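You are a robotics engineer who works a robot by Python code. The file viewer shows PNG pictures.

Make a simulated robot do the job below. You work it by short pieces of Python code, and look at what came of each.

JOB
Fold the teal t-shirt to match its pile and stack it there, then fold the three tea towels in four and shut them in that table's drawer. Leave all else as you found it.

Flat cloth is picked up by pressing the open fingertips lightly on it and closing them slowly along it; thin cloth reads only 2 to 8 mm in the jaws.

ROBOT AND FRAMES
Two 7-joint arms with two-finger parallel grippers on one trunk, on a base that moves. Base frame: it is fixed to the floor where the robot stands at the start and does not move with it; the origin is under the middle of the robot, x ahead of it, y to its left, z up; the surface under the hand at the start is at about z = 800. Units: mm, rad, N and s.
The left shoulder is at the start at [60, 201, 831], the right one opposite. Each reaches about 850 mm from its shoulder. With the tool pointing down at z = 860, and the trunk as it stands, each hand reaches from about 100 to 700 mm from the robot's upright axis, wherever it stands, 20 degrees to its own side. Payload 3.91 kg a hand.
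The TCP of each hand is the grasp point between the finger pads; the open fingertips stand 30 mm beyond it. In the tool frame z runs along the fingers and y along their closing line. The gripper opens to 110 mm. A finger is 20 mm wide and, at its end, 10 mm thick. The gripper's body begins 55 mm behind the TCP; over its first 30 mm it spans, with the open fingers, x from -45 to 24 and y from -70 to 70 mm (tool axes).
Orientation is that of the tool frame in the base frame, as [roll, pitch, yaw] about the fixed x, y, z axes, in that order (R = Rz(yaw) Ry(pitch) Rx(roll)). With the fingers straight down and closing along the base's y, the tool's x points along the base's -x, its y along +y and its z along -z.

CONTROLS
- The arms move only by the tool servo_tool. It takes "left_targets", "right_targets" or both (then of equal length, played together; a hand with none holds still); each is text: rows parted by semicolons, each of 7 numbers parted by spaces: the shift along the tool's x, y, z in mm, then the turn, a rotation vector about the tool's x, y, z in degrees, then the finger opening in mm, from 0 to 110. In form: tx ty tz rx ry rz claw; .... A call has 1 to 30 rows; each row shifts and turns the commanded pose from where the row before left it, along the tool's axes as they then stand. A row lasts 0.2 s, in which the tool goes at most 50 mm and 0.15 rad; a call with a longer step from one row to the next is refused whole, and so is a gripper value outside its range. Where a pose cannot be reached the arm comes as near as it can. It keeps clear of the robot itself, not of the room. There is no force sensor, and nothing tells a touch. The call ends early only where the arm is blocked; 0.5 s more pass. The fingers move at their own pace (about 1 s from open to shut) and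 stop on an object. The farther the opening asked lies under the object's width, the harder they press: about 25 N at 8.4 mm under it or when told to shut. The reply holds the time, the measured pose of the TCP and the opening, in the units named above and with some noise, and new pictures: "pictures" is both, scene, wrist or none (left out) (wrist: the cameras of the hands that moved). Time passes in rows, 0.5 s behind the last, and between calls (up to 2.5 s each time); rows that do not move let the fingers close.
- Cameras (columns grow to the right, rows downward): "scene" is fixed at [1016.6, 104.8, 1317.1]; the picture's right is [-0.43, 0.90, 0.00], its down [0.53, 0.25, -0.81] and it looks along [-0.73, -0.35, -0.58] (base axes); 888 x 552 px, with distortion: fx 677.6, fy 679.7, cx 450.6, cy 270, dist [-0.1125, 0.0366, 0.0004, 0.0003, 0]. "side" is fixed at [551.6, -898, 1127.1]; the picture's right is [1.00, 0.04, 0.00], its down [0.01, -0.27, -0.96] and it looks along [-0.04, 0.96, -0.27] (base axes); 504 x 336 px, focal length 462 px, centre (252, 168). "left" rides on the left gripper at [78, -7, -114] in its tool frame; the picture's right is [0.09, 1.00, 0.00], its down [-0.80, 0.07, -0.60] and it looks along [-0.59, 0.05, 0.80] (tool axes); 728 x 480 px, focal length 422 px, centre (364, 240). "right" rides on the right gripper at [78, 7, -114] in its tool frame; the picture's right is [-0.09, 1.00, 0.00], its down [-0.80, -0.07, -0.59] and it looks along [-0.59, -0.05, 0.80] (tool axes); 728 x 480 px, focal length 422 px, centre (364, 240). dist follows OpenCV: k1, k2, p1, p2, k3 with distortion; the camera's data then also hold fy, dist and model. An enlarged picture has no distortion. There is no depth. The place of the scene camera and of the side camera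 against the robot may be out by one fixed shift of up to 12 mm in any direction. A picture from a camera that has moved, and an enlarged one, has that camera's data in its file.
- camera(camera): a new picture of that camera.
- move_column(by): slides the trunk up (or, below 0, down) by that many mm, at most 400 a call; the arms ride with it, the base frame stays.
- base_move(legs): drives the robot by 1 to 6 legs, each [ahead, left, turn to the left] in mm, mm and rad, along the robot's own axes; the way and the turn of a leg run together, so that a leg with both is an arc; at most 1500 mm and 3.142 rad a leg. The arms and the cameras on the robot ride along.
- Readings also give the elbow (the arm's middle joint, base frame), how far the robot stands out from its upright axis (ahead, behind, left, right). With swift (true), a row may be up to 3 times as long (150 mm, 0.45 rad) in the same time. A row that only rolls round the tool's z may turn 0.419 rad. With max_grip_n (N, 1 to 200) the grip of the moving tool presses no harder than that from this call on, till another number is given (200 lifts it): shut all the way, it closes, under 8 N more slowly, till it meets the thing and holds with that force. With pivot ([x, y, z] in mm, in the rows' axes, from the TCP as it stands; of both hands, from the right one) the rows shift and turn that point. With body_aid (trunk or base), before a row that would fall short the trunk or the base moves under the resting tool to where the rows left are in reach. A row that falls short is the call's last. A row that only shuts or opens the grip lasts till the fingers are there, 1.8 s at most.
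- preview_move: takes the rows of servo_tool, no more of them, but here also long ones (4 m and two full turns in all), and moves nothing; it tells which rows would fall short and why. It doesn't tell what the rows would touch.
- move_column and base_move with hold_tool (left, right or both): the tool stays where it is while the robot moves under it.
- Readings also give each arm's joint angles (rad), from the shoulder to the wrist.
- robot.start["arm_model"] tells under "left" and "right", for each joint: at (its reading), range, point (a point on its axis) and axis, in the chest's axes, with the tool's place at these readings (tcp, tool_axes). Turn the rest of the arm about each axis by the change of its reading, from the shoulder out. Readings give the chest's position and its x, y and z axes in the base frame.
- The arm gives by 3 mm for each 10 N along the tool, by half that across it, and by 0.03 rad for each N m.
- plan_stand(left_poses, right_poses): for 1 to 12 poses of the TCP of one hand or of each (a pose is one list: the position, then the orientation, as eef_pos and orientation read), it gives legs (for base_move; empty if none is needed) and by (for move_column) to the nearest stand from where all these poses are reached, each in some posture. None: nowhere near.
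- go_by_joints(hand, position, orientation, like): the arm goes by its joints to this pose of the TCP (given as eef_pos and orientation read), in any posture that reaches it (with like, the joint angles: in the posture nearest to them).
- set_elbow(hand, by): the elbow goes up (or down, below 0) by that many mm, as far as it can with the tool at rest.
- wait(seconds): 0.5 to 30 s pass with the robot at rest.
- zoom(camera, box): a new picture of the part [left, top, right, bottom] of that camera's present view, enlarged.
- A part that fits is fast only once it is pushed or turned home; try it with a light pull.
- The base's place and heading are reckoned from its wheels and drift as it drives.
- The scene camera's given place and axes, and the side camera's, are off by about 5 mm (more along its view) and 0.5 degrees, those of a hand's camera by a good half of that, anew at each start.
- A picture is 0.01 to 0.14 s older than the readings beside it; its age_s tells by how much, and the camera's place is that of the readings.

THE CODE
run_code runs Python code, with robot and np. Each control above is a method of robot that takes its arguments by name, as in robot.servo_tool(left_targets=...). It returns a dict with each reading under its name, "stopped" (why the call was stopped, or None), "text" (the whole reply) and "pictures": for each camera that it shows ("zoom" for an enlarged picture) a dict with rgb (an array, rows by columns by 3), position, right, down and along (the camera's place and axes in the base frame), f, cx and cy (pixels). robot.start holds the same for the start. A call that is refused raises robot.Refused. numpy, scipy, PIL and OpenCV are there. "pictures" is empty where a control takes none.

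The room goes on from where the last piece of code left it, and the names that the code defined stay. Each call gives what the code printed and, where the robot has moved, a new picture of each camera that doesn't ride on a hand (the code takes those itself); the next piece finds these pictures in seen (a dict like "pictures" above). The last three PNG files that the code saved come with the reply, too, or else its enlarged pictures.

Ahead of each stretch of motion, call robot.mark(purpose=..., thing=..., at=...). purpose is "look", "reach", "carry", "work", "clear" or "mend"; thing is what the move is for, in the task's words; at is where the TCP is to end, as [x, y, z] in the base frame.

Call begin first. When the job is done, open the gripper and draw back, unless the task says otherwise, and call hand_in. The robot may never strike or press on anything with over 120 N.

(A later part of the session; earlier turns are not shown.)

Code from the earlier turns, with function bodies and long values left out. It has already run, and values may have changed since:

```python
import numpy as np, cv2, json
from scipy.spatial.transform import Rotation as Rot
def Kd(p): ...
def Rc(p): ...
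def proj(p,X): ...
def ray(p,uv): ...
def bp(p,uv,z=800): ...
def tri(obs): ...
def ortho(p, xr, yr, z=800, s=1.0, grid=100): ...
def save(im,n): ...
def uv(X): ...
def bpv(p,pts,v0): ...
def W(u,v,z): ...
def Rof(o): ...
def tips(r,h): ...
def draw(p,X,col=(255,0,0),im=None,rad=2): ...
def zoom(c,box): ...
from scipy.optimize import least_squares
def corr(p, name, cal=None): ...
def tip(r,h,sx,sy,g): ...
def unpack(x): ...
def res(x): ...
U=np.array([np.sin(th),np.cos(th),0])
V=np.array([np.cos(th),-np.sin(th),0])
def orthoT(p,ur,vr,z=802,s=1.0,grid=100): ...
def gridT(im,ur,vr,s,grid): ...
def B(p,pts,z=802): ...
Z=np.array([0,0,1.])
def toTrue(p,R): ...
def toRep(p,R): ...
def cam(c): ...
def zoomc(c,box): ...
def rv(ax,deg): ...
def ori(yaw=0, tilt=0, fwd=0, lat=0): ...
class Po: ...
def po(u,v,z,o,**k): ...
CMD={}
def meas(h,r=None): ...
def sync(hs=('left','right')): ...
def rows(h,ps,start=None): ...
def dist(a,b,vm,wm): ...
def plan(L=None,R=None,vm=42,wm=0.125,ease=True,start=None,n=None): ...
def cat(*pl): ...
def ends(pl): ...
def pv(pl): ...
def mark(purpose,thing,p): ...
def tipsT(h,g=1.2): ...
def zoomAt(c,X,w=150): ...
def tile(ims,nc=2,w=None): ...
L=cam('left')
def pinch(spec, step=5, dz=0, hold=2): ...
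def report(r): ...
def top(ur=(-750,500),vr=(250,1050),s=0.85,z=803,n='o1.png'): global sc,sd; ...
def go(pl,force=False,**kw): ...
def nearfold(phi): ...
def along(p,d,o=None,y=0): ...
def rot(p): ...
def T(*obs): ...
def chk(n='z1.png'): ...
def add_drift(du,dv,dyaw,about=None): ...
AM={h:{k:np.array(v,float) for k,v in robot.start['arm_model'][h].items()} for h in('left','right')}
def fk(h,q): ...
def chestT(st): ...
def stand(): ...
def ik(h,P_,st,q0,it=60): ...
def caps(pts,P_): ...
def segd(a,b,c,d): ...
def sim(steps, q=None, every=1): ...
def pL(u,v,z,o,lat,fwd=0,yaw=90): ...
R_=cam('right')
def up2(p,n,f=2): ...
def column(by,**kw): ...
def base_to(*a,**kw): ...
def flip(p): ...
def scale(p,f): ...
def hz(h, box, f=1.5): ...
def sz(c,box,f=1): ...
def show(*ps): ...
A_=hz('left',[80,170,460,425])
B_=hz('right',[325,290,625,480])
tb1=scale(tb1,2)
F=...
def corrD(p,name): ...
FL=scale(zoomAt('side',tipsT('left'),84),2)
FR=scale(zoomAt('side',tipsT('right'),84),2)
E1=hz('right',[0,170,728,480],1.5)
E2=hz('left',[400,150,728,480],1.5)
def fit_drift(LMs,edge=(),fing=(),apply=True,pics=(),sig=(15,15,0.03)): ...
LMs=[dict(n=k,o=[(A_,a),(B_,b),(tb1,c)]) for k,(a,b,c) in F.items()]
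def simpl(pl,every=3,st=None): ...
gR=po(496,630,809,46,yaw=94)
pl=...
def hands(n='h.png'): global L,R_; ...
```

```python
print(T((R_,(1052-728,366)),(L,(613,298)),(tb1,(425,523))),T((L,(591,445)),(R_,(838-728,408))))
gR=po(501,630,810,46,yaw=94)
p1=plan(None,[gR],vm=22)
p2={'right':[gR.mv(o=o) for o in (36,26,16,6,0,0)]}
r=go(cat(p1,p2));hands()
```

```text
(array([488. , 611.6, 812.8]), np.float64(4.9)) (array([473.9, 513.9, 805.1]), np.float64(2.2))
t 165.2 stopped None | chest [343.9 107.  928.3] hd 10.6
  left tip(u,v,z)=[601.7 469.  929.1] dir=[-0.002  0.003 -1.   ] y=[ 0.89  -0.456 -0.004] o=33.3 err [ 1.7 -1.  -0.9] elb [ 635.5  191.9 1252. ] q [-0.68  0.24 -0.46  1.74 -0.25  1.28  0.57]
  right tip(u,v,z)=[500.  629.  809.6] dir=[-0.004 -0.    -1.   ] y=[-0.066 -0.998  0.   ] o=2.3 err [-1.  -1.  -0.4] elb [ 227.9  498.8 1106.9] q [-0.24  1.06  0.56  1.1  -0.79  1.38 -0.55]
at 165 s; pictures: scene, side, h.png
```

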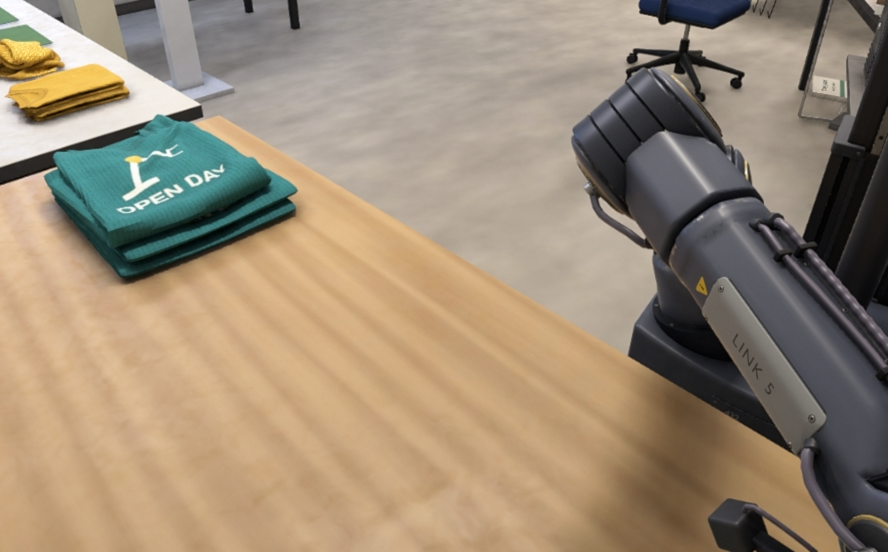

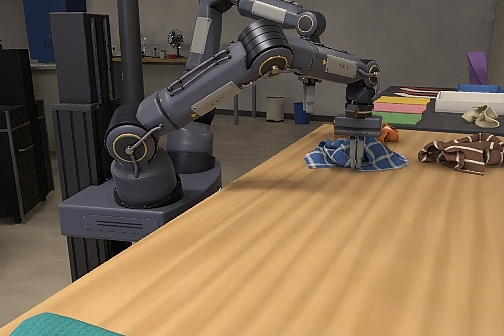

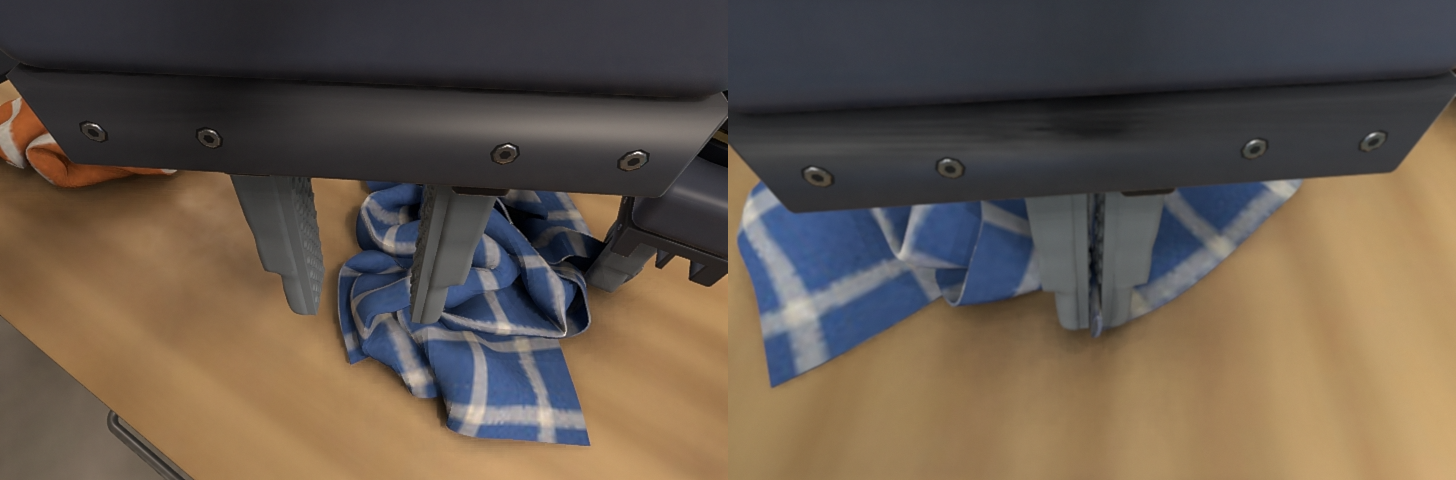

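```python
mark('reach','blue tea towel',po(497,513,800,32,yaw=27))
pl=plan([po(585,472,925,32,yaw=27),po(540,490,900,32,yaw=27),po(500,510,860,32,yaw=27)],[po(490,630,845,0,yaw=94),po(410,635,870,0,yaw=92),po(325,635,875,0,yaw=90)],vm=32)
simpl(pl,4)
r=go(pl);hands()
```

```text
0  l e0 q[-0.7  0.3 -0.5  1.7 -0.2  1.3  0.6] elb[ 627  173 1254] | r e0 q[-0.2  1.   0.6  1.1 -0.8  1.4 -0.6] elb[ 227  481 1112] | gap 66
4  l e0 q[-0.7  0.4 -0.4  1.7 -0.2  1.2  0.7] elb[ 596  213 1251] | r e0 q[-0.1  0.8  0.6  1.3 -0.7  1.4 -0.6] elb[ 143  458 1154] | gap 56
7  l e0 q[-0.7  0.5 -0.4  1.7 -0.2  1.1  0.7] elb[ 572  245 1243] | r e0 q[ 0.1  0.7  0.6  1.4 -0.7  1.4 -0.7] elb[  94  433 1170] | gap 78
t 167.9 stopped None | chest [343.3 106.2 928.2] hd 10.6
  left tip(u,v,z)=[501.2 508.8 860.5] dir=[-0.002  0.003 -1.   ] y=[ 0.89  -0.456 -0.004] o=33.3 err [ 1.2 -1.2  0.5] elb [ 578.4  264.2 1245.5] q [-0.74  0.51 -0.38  1.73 -0.16  1.07  0.74]
  right tip(u,v,z)=[321.9 634.2 875. ] dir=[-0.004  0.002 -1.   ] y=[-0.001 -1.    -0.002] o=2.3 err [-3.1 -0.8  0. ] elb [  92.1  440.9 1173.2] q [ 0.1   0.66  0.61  1.42 -0.7   1.38 -0.72]
at 168 s; pictures: scene, side, h.png
```

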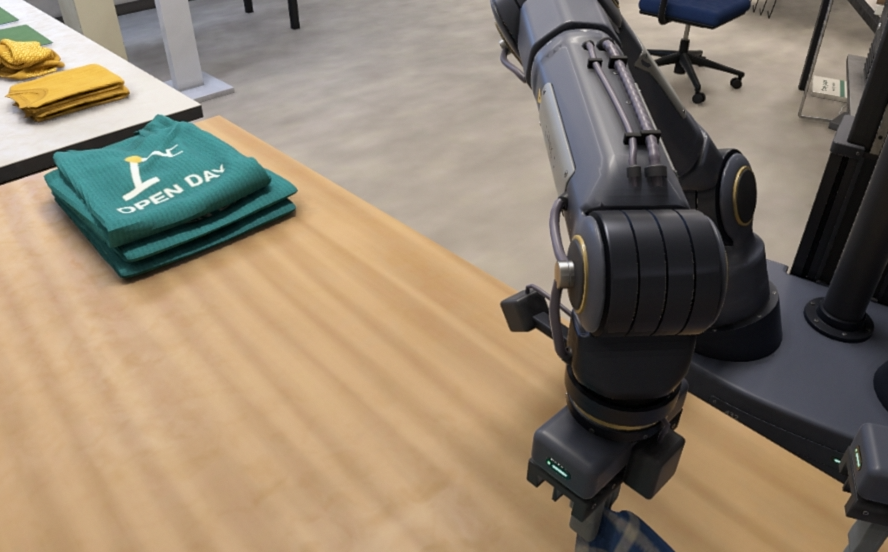

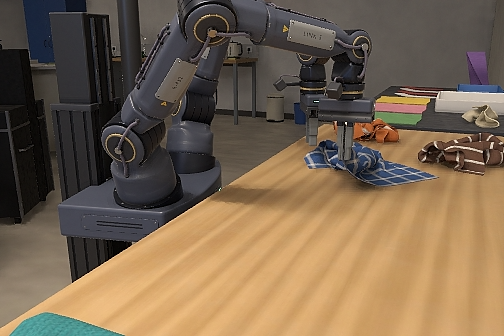

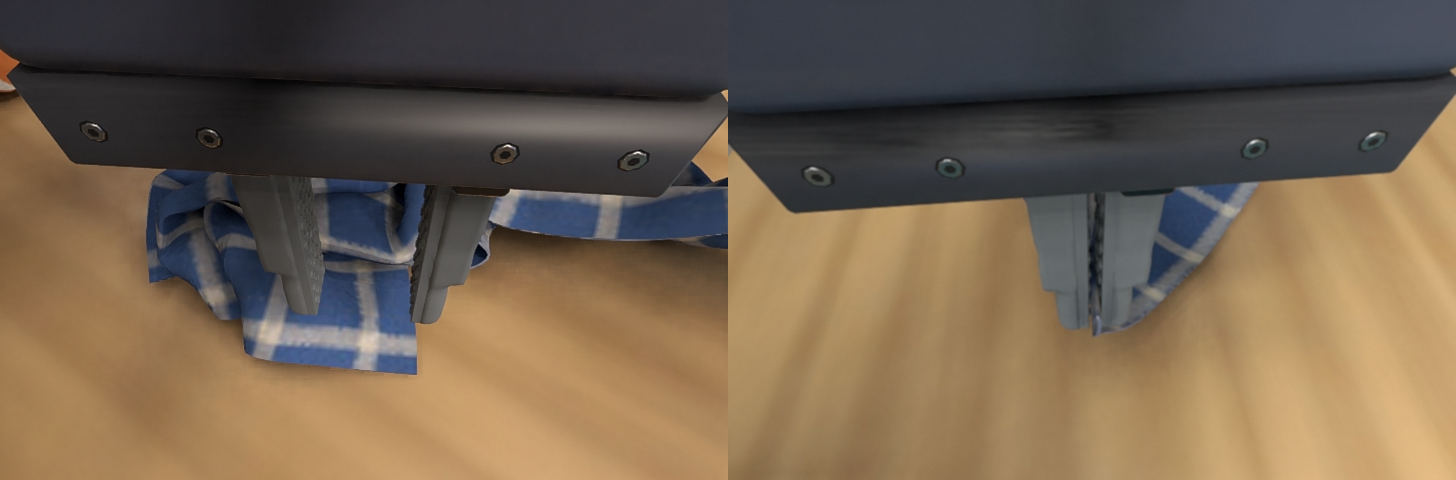

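```python
def corner_pose(C,E,S_,o=32,inset=5,along_=14,z=799.0,flipy=False):
    # C corner, E point on the held edge, S_ point on the other edge (u,v)
    C,E,S_=[np.array(x[:2],float) for x in(C,E,S_)];e=(E-C)/np.linalg.norm(E-C);n=np.array([e[1],-e[0]])
    if n@(S_-C)<0: n=-n
    c=C+e*along_+n*(inset+o/2);y=-n if flipy else n
    yaw=np.degrees(np.arctan2(-y[1],y[0]))
    return po(c[0],c[1],z,o,yaw=yaw),yaw,(-1 if flipy else 1)
pts=B(L,[(417,375),(413,300),(330,368)],802.5);print(pts)
gL,yw,f=corner_pose(*pts);print(gL,yw,f)
p1=plan([gL.mv(z=14)]);p2=plan([gL],start=ends(p1),n=2)
r=go(cat(p1,p2));hands('h0.png')
r=go(pinch({'left':f},step=4.5,dz=-0.3));hands()
```

```text
[[472.9 514.  802.5]
 [493.5 548.7 802.5]
 [510.2 494.7 802.5]]
tip(u,v,z)=[498.1 515.3 799. ] dir=[ 0.  0. -1.] y=[ 0.86 -0.51  0.  ] o=32.0 30.695907410354405 1
t 169.8 stopped None | chest [343.2 105.9 928.2] hd 10.6
  left tip(u,v,z)=[500.2 513.1 801.8] dir=[ 0.002  0.002 -1.   ] y=[ 0.858 -0.514  0.001] o=31.9 err [ 2.1 -2.2  2.8] elb [ 560.3  298.4 1229.7] q [-0.7   0.62 -0.38  1.79 -0.14  0.9   0.79]
  right tip(u,v,z)=[321.9 634.  874.8] dir=[-0.004  0.002 -1.   ] y=[-0.001 -1.    -0.002] o=2.3 err [-3.1 -1.  -0.2] elb [  92.1  440.9 1173.2] q [ 0.1   0.66  0.61  1.42 -0.7   1.38 -0.72]
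t 171.9 stopped None | chest [342.9 105.9 928.2] hd 10.6
  left tip(u,v,z)=[509.6 509.5 800.8] dir=[-0.002  0.002 -1.   ] y=[ 0.86  -0.51  -0.003] o=11.6 err [-0.1  1.1  2.1] elb [ 569.1  293.3 1236.6] q [-0.69  0.6  -0.39  1.81 -0.14  0.89  0.77]
  right tip(u,v,z)=[322.1 634.8 874.1] dir=[-0.004  0.002 -1.   ] y=[-0.001 -1.    -0.002] o=2.3 err [-2.9 -0.2 -0.9] elb [  91.9  444.2 1171.1] q [ 0.1   0.66  0.61  1.42 -0.7   1.38 -0.72]
at 172 s; pictures: scene, side, h0.png, h.png
```

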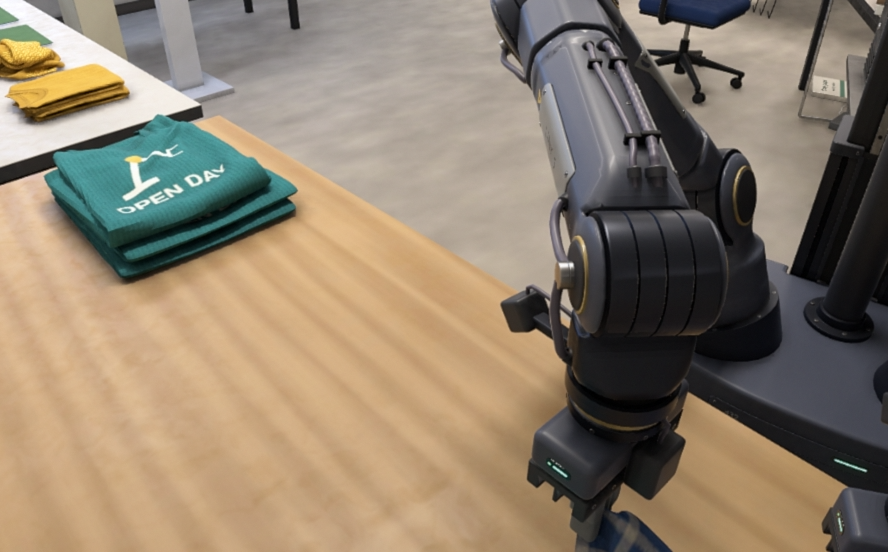

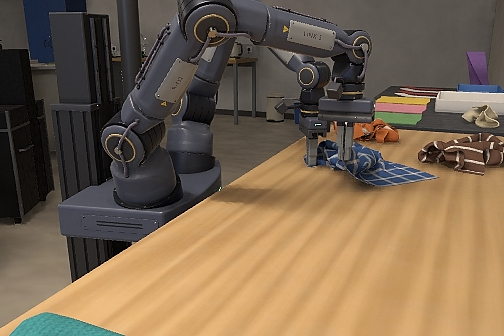

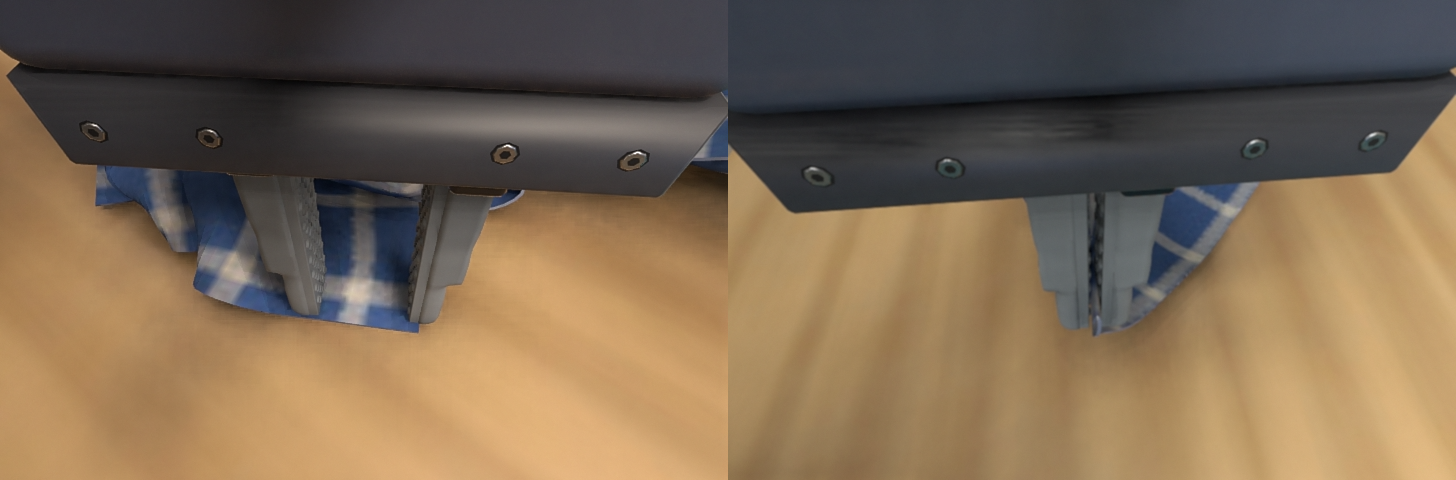

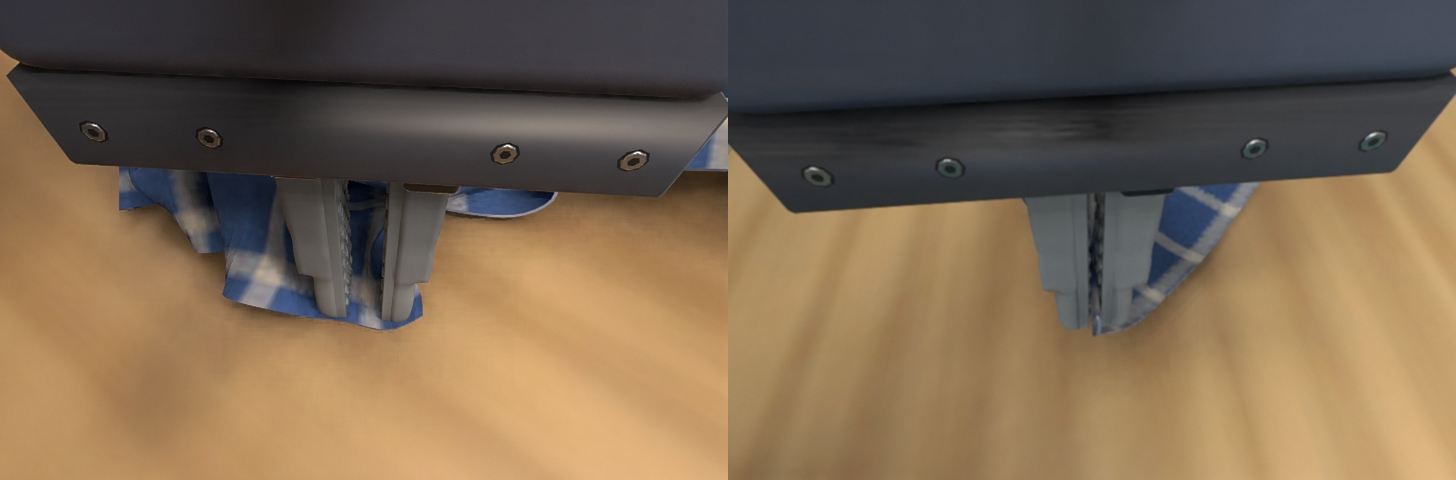

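```python
A_=hz('left',[200,150,520,360]);show(A_)
```

```text
at 172 s; pictures: z1.png
```

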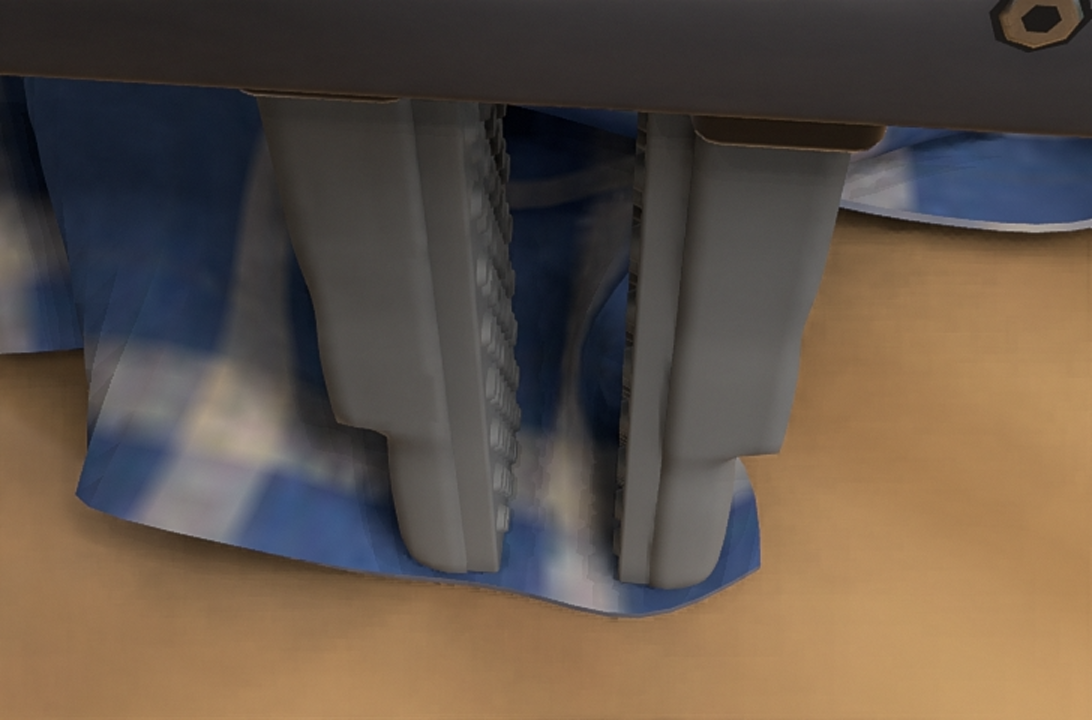

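```python
a=CMD['left']
r=go({'left':[a.mv(z=1.5),a.mv(z=3),a.mv(z=4.5),a.mv(z=7),a.mv(z=12),a.mv(z=20)]})
A_=hz('left',[200,150,520,360]);show(A_)
```

```text
t 173.6 stopped None | chest [343.3 106.2 928.2] hd 10.6
  left tip(u,v,z)=[511.7 506.2 819.6] dir=[ 0.001 -0.    -1.   ] y=[ 0.86  -0.51   0.001] o=1.6 err [ 2.  -2.3  0.9] elb [ 573.2  284.2 1239.2] q [-0.7   0.56 -0.39  1.8  -0.15  0.94  0.78]
  right tip(u,v,z)=[322.4 634.9 874.2] dir=[-0.004  0.002 -1.   ] y=[-0.001 -1.    -0.002] o=2.3 err [-2.6 -0.1 -0.8] elb [  91.9  444.2 1171.1] q [ 0.1   0.66  0.61  1.42 -0.7   1.38 -0.72]
at 174 s; pictures: scene, side, z1.png
```

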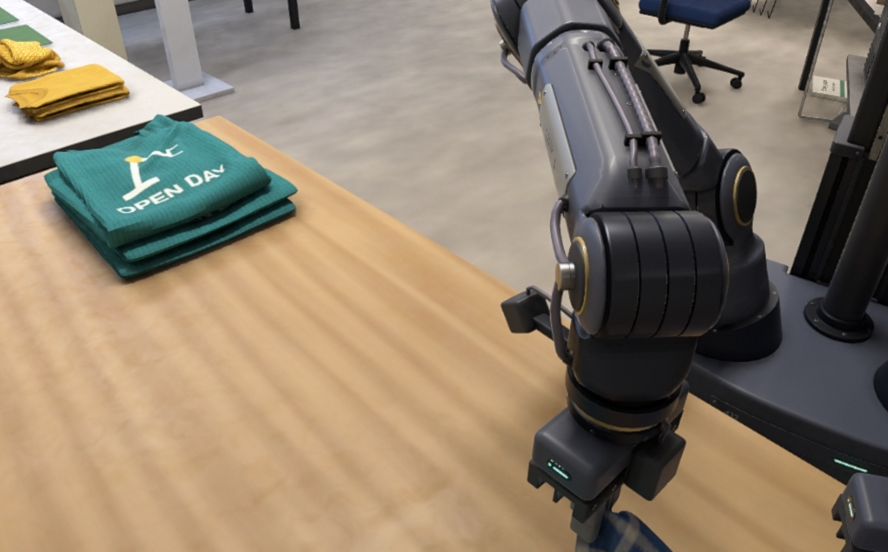

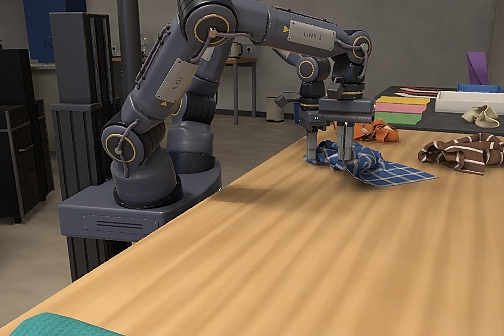

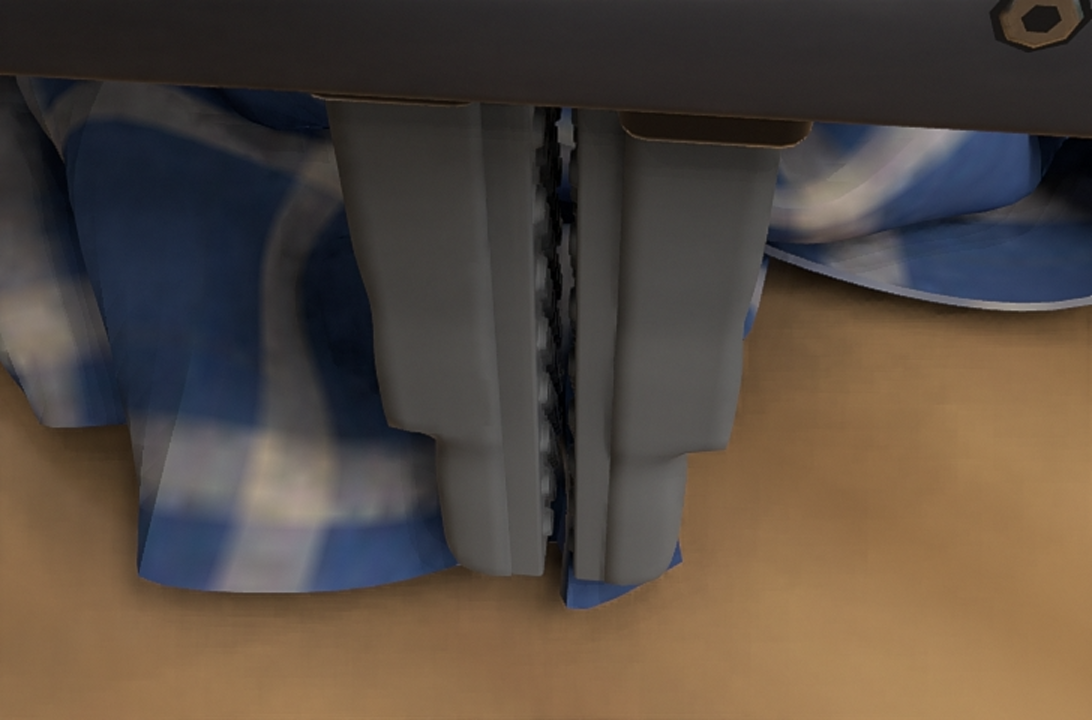

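```python
mark('work','blue tea towel',po(588,494,1080,0,yaw=-78,fwd=20))
Lw=[po(515,505,870,0,yaw=15),po(550,497,970,0,yaw=-35,fwd=10),po(588,494,1080,0,yaw=-78,fwd=25)]
Rw=[po(315,625,900,0,yaw=92),po(295,595,980,0,yaw=97,fwd=10),po(276,560,1080,0,yaw=102,fwd=25)]
pl=plan(Lw,Rw);simpl(pl,4)
r=go(pl);hands()
A_=sz('side',[250,20,450,200],2);show(A_)
```

```text
0  l e0 q[-0.7  0.5 -0.4  1.8 -0.2  1.   0.7] elb[ 574  254 1238] | r e0 q[ 0.1  0.7  0.6  1.4 -0.7  1.4 -0.7] elb[  92  429 1172] | gap 96
4  l e0 q[-0.7  0.4 -0.3  1.7 -0.3  1.2  0.3] elb[ 605  210 1250] | r e0 q[ 0.1  0.5  0.7  1.5 -0.7  1.4 -0.8] elb[  76  396 1195] | gap 109
8  l e0 q[-0.6  0.2 -0.2  1.7 -0.3  1.2 -0.2] elb[ 632  170 1253] | r e0 q[ 0.1  0.4  0.7  1.5 -0.7  1.4 -0.8] elb[  65  356 1216] | gap 142
12  l e0 q[-0.6  0.1 -0.2  1.7 -0.4  1.3 -0.6] elb[ 653  128 1251] | r e0 q[ 0.1  0.2  0.7  1.6 -0.7  1.4 -0.9] elb[  54  302 1235] | gap 180
16  l e0 q[-0.6 -0.  -0.1  1.6 -0.4  1.3 -1.1] elb[ 666   96 1245] | r e0 q[ 0.1  0.1  0.8  1.6 -0.7  1.4 -1. ] elb[  48  253 1244] | gap 219
t 178.2 stopped None | chest [342.9 105.7 928.4] hd 10.6
  left tip(u,v,z)=[ 589.   493.4 1077.5] dir=[ 0.     0.423 -0.906] y=[0.208 0.886 0.414] o=1.6 err [ 1.  -0.6 -2.5] elb [ 673.7  119.3 1247.1] q [-0.61 -0.01 -0.13  1.59 -0.42  1.3  -1.1 ]
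  right tip(u,v,z)=[ 275.7  559.7 1080.4] dir=[-0.004  0.417 -0.909] y=[-0.205 -0.89  -0.408] o=2.3 err [-0.3 -0.3  0.4] elb [  53.2  260.6 1244.6] q [ 0.1   0.07  0.74  1.56 -0.65  1.44 -0.95]
at 179 s; pictures: scene, side, h.png, z1.png
```

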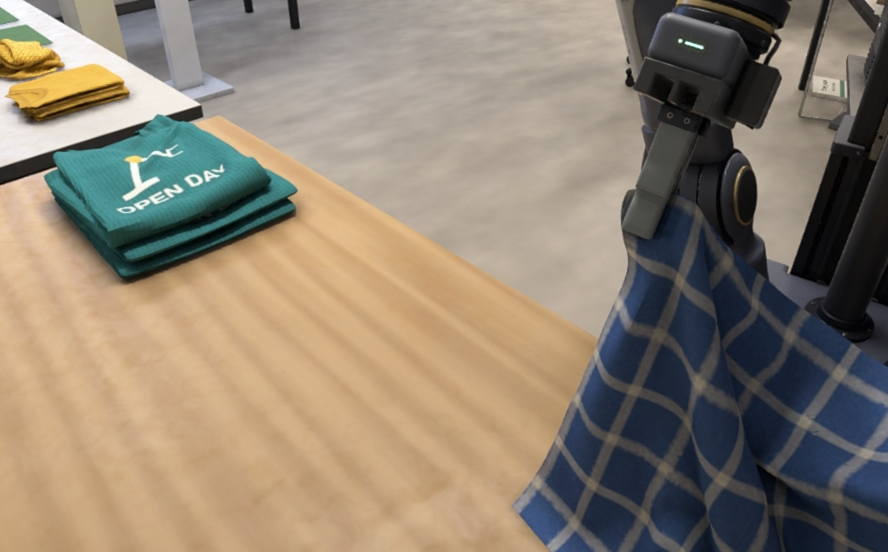

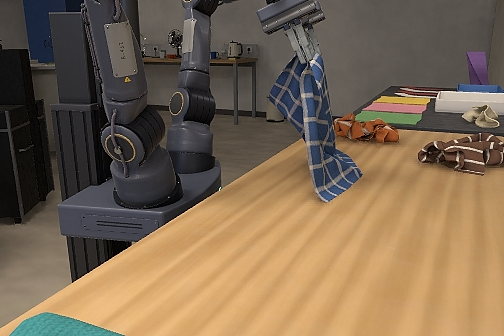

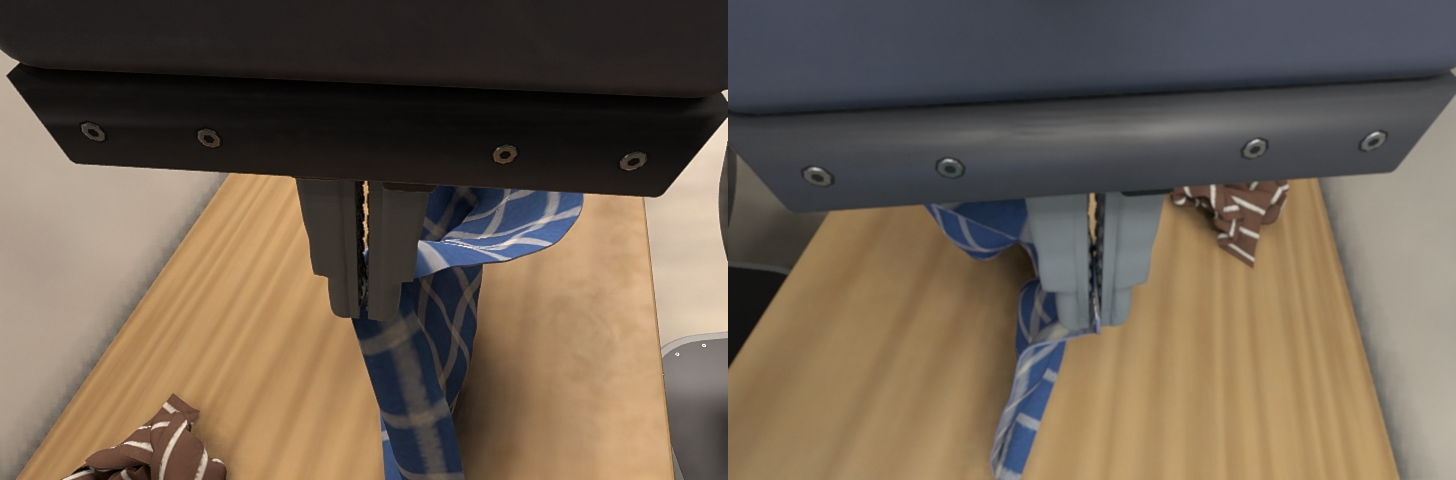

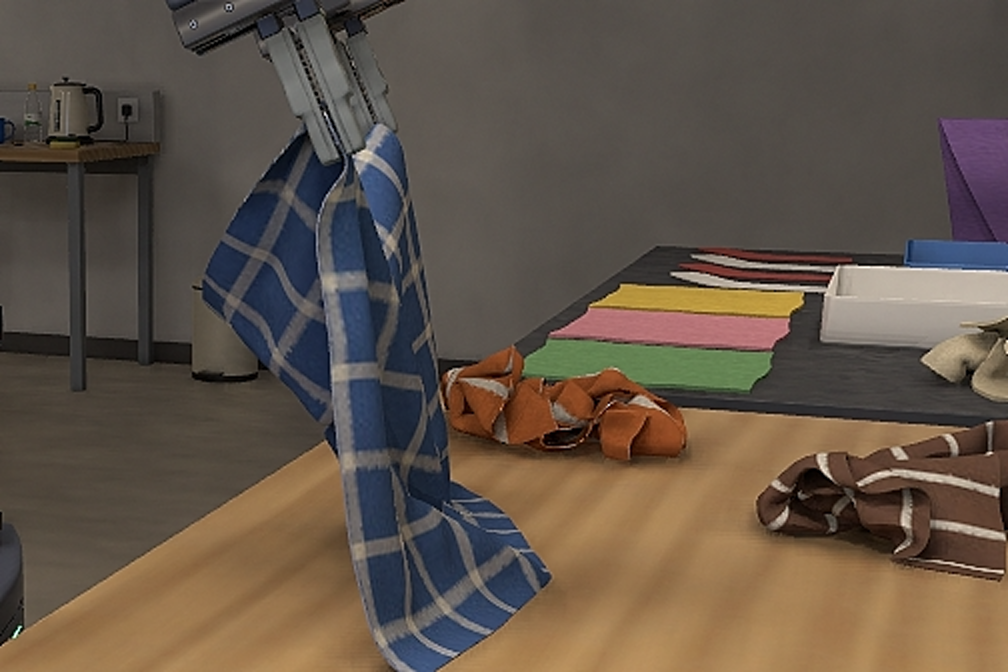

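```python
pl=plan([po(625,486,1160,0,yaw=-78,fwd=35)],[po(240,568,1160,0,yaw=102,fwd=35)])
r=go(pl)
mark('carry','blue tea towel',po(200,540,1160,0,yaw=-90,fwd=35))
r=base_to(10,90,0)
hands();chk()
```

```text
t 180.2 stopped None | chest [342.8 105.5 928.4] hd 10.6
  left tip(u,v,z)=[ 626.5  484.1 1158.9] dir=[-0.003  0.574 -0.819] y=[0.204 0.802 0.561] o=1.6 err [ 1.5 -1.9 -1.1] elb [ 688.1   90.8 1237.3] q [-0.61 -0.11 -0.12  1.45 -0.45  1.35 -1.19]
  right tip(u,v,z)=[ 239.7  566.4 1163.2] dir=[-0.006  0.573 -0.82 ] y=[-0.211 -0.802 -0.559] o=2.3 err [-0.3 -1.6  3.2] elb [  45.9  224.6 1246.6] q [ 0.11 -0.04  0.71  1.44 -0.68  1.47 -1.09]
leg [ -50.399 -329.925   -0.21 ]
t 182.5 stopped None | chest [  1.5  92.1 928.2] hd -1.9
  left tip(u,v,z)=[ 198.   520.8 1158.6] dir=[-0.126  0.558 -0.82 ] y=[0.03  0.828 0.559] o=1.6 err [0. 0. 0.] elb [ 343.8  142.7 1238.5] q [-0.61 -0.11 -0.12  1.46 -0.45  1.34 -1.19]
  right tip(u,v,z)=[-198.2  521.1 1162.7] dir=[-0.123  0.56  -0.819] y=[-0.034 -0.827 -0.561] o=2.3 err [0. 0. 0.] elb [-308.5  132.4 1244.9] q [ 0.11 -0.05  0.71  1.44 -0.68  1.46 -1.09]
at 184 s; pictures: scene, side, h.png, z1.png
```

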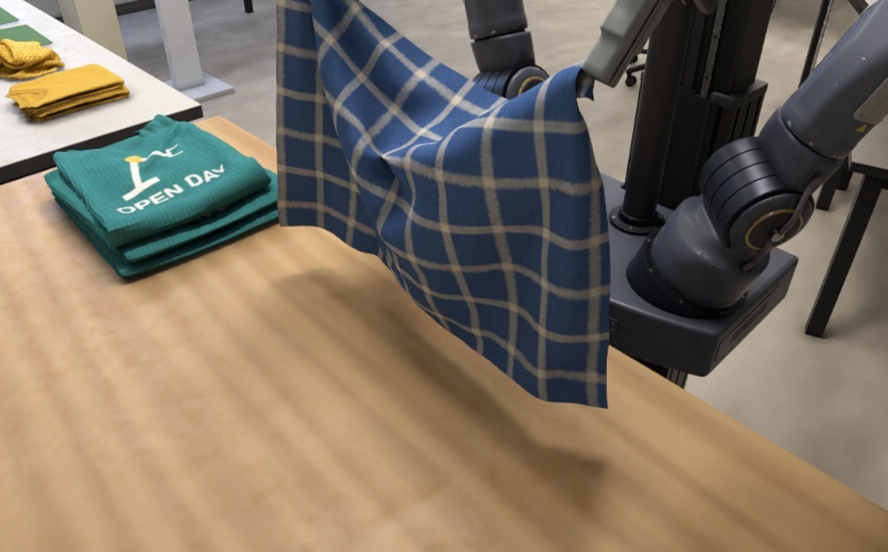

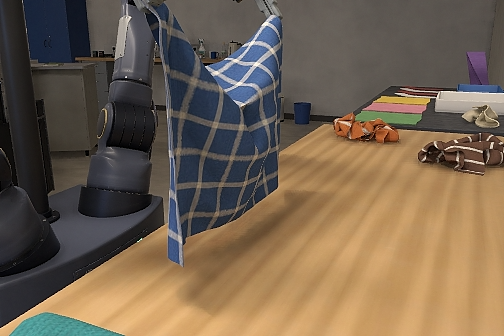

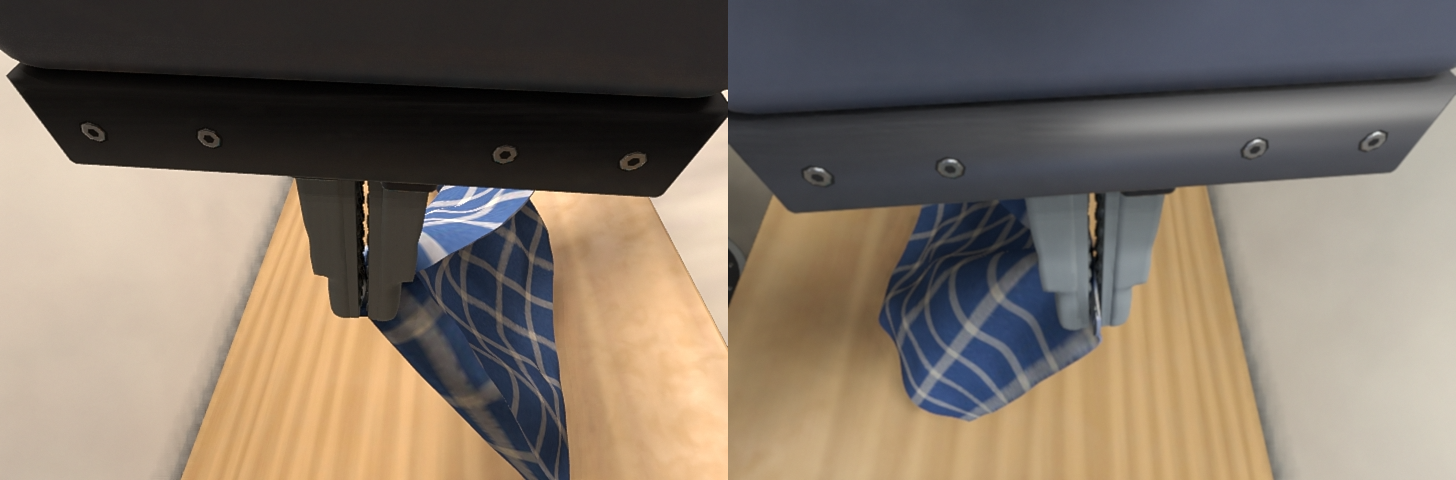

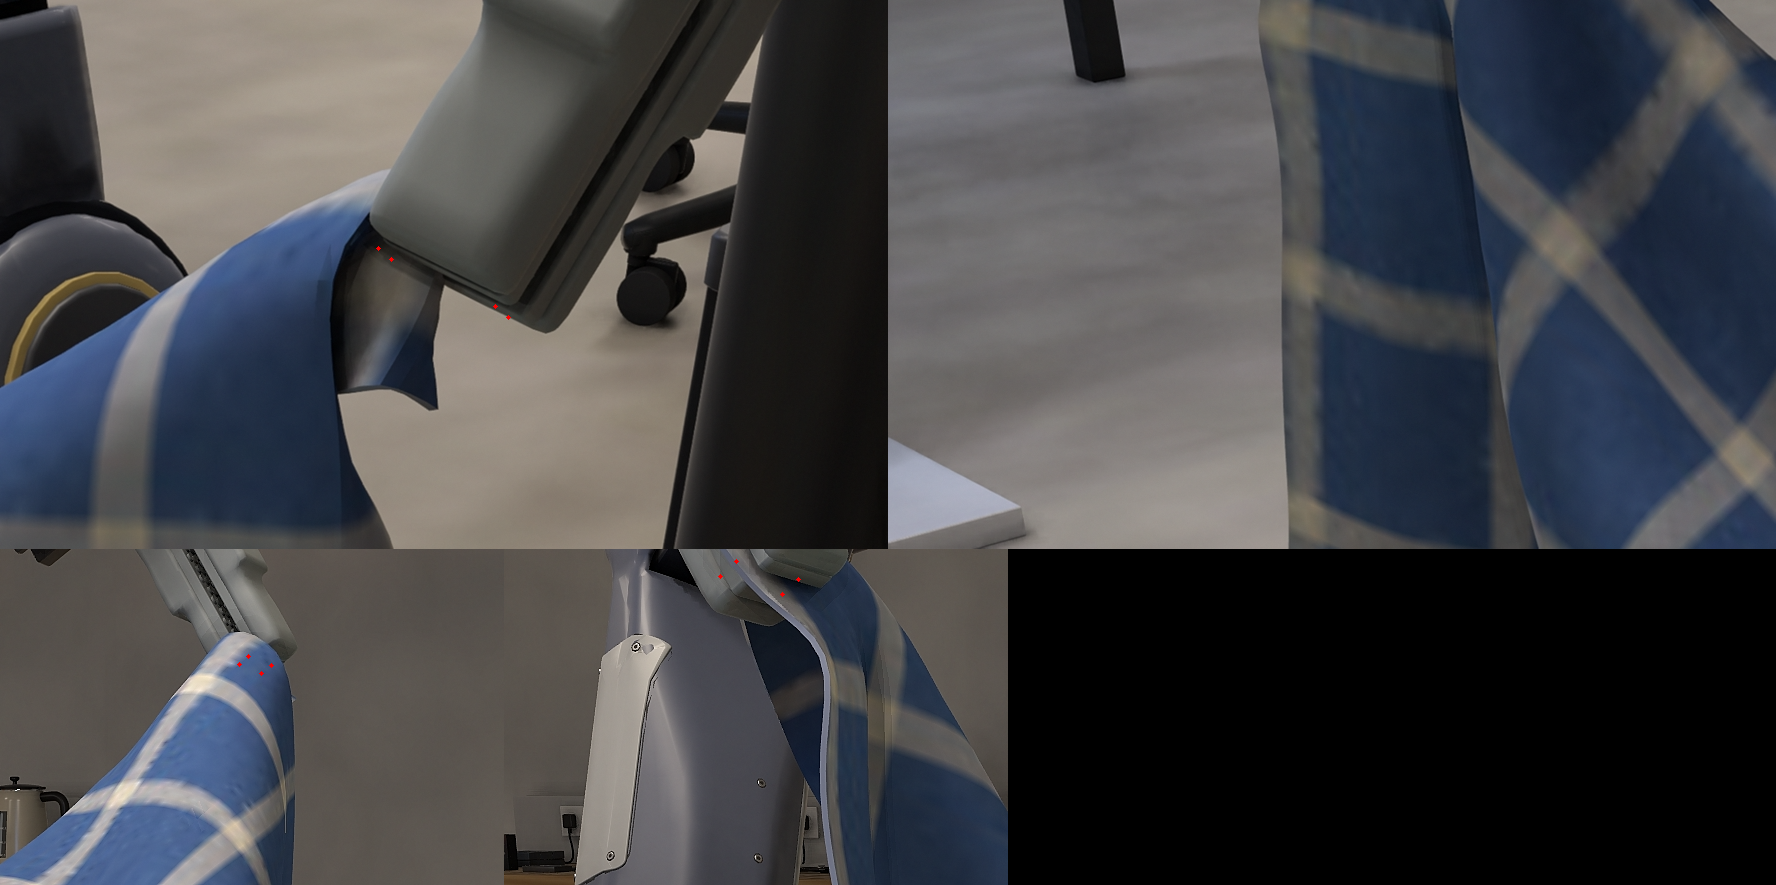

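```python
sc=cam('scene');sd=cam('side')
print(T((sc,(607,408)),(sd,(279,186))),T((sc,(279,226)),(sd,(182,265))))
A_=sz('scene',[260,0,640,420],1.6);B_=sz('side',[130,0,310,280],2.6);show(A_,B_)
```

```text
(array([243.5, 505. , 831. ]), np.float64(11.7)) (array([-221.5,  565.5,  867.9]), np.float64(1.5))
at 186 s; pictures: z1.png, z2.png
```

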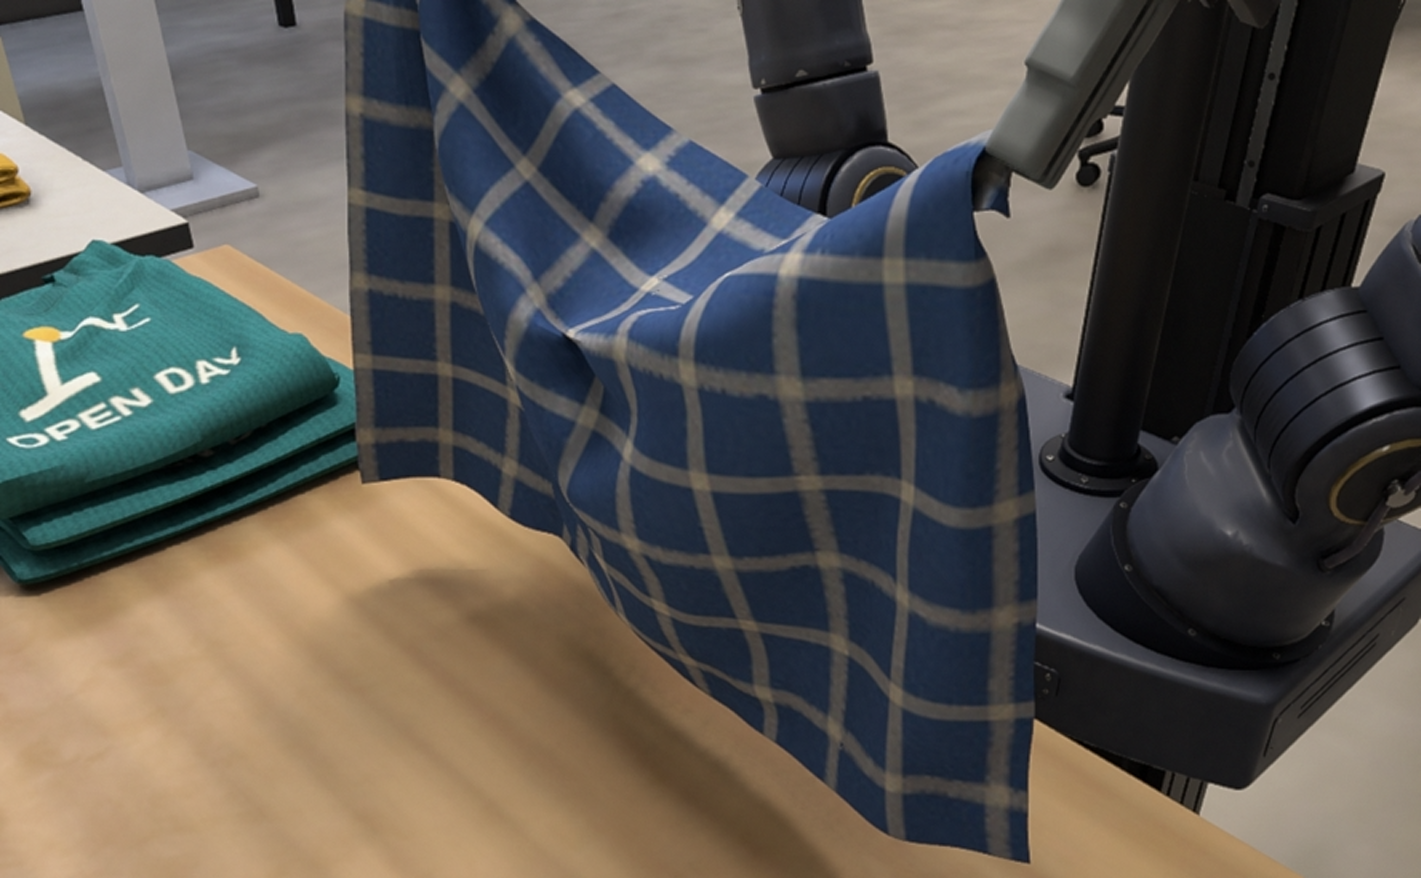

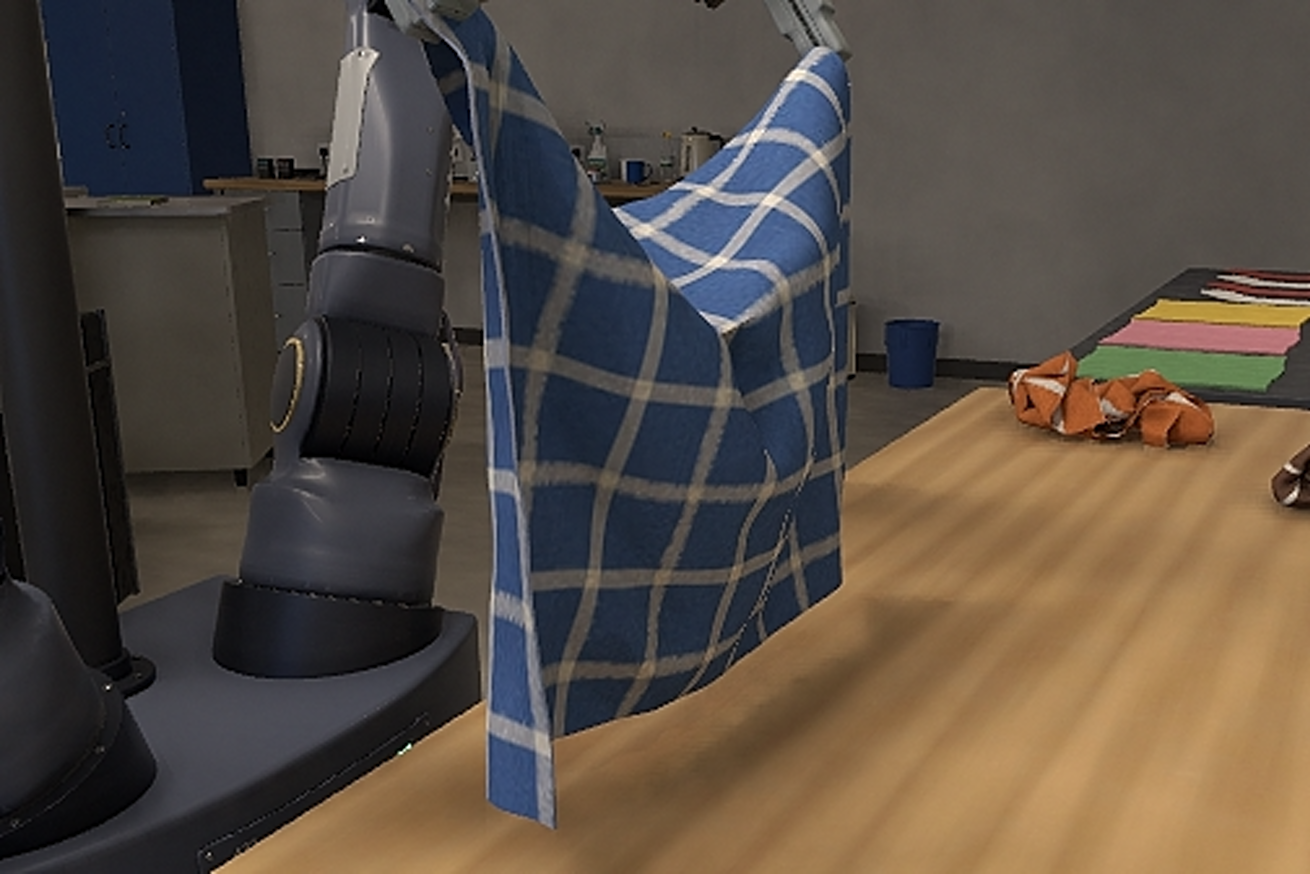

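```python
def cL(u,v,z,fwd=35,o=0,dy=0): return po(u,v,z,o,yaw=-90+dy,fwd=fwd)
def cR(u,v,z,fwd=35,o=0,dy=0): return po(u,v,z,o,yaw=90+dy,fwd=fwd)
mark('work','blue tea towel',cL(245,860,915))
r=go(plan([cL(246,524,1160,30)],[cR(-222,524,1148,30)],vm=14))
A_=sz('scene',[240,0,680,420],1.3);show(A_)
```

```text
t 187.9 stopped None | chest [  1.1  92.2 928.2] hd -1.8
  left tip(u,v,z)=[ 243.2  524.2 1160.8] dir=[-0.002  0.504 -0.864] y=[0.003 0.864 0.504] o=1.6 err [-2.8  0.2  0.8] elb [ 337.6  146.5 1240.4] q [-0.57 -0.07 -0.15  1.36 -0.51  1.47 -1.29]
  right tip(u,v,z)=[-224.9  521.7 1147.7] dir=[-0.001  0.498 -0.867] y=[ 0.003 -0.867 -0.498] o=2.3 err [-2.9 -2.3 -0.3] elb [-302.9  125.6 1244.5] q [ 0.18 -0.08  0.58  1.42 -0.45  1.42 -1.28]
at 188 s; pictures: scene, side, z1.png
```

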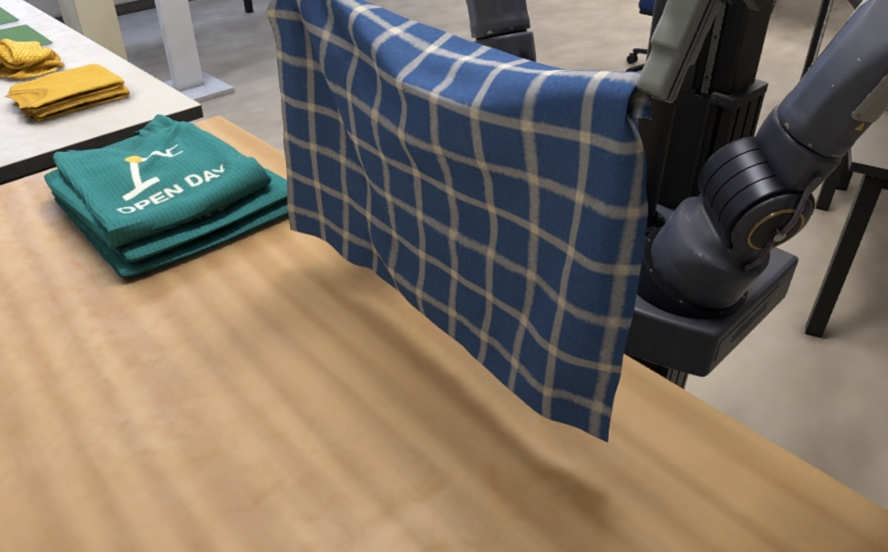

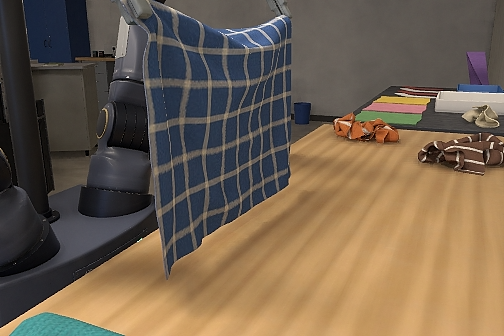

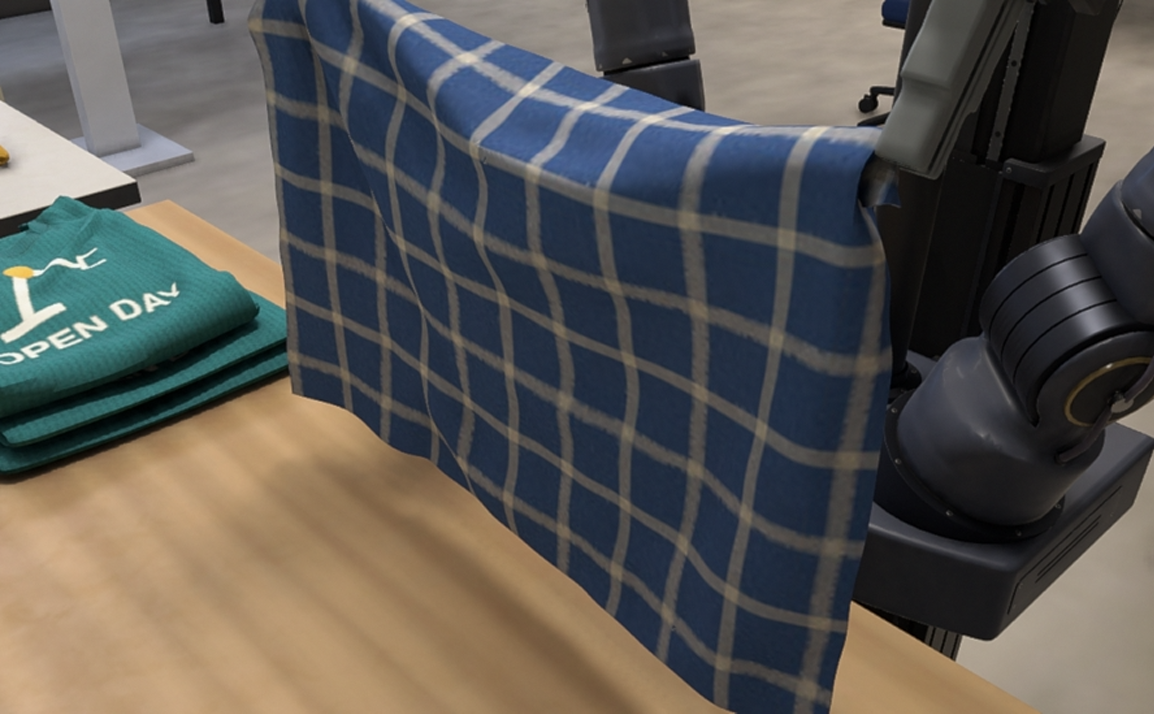

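```python
Lw=[cL(251,560,1140,30),cL(252,640,1070,32),cL(252,750,975,36),cL(252,850,920,42)]
Rw=[cR(-227,558,1128,30),cR(-228,636,1060,32),cR(-228,742,967,36),cR(-228,838,914,42)]
r=go(plan(Lw,Rw,vm=34));top(ur=(-400,450),vr=(350,950),s=1.2,z=801.5);hands()
```

```text
t 191.9 stopped None | chest [  0.8  92.9 928.4] hd -1.8
  left tip(u,v,z)=[250.6 851.5 918.9] dir=[-0.002  0.669 -0.743] y=[0.    0.743 0.669] o=1.6 err [-1.4  1.5 -1.1] elb [ 258.8  403.1 1164. ] q [-0.11  0.77 -0.2   1.03 -0.25  0.61 -1.53]
  right tip(u,v,z)=[-229.9  838.4  912.8] dir=[-0.003  0.667 -0.745] y=[ 0.    -0.745 -0.667] o=2.3 err [-1.9  0.4 -1.2] elb [-317.5  383.1 1145.6] q [ 0.14  0.78  0.4   1.1  -0.93  0.71 -1.12]
at 192 s; pictures: scene, side, o1.png, h.png
```

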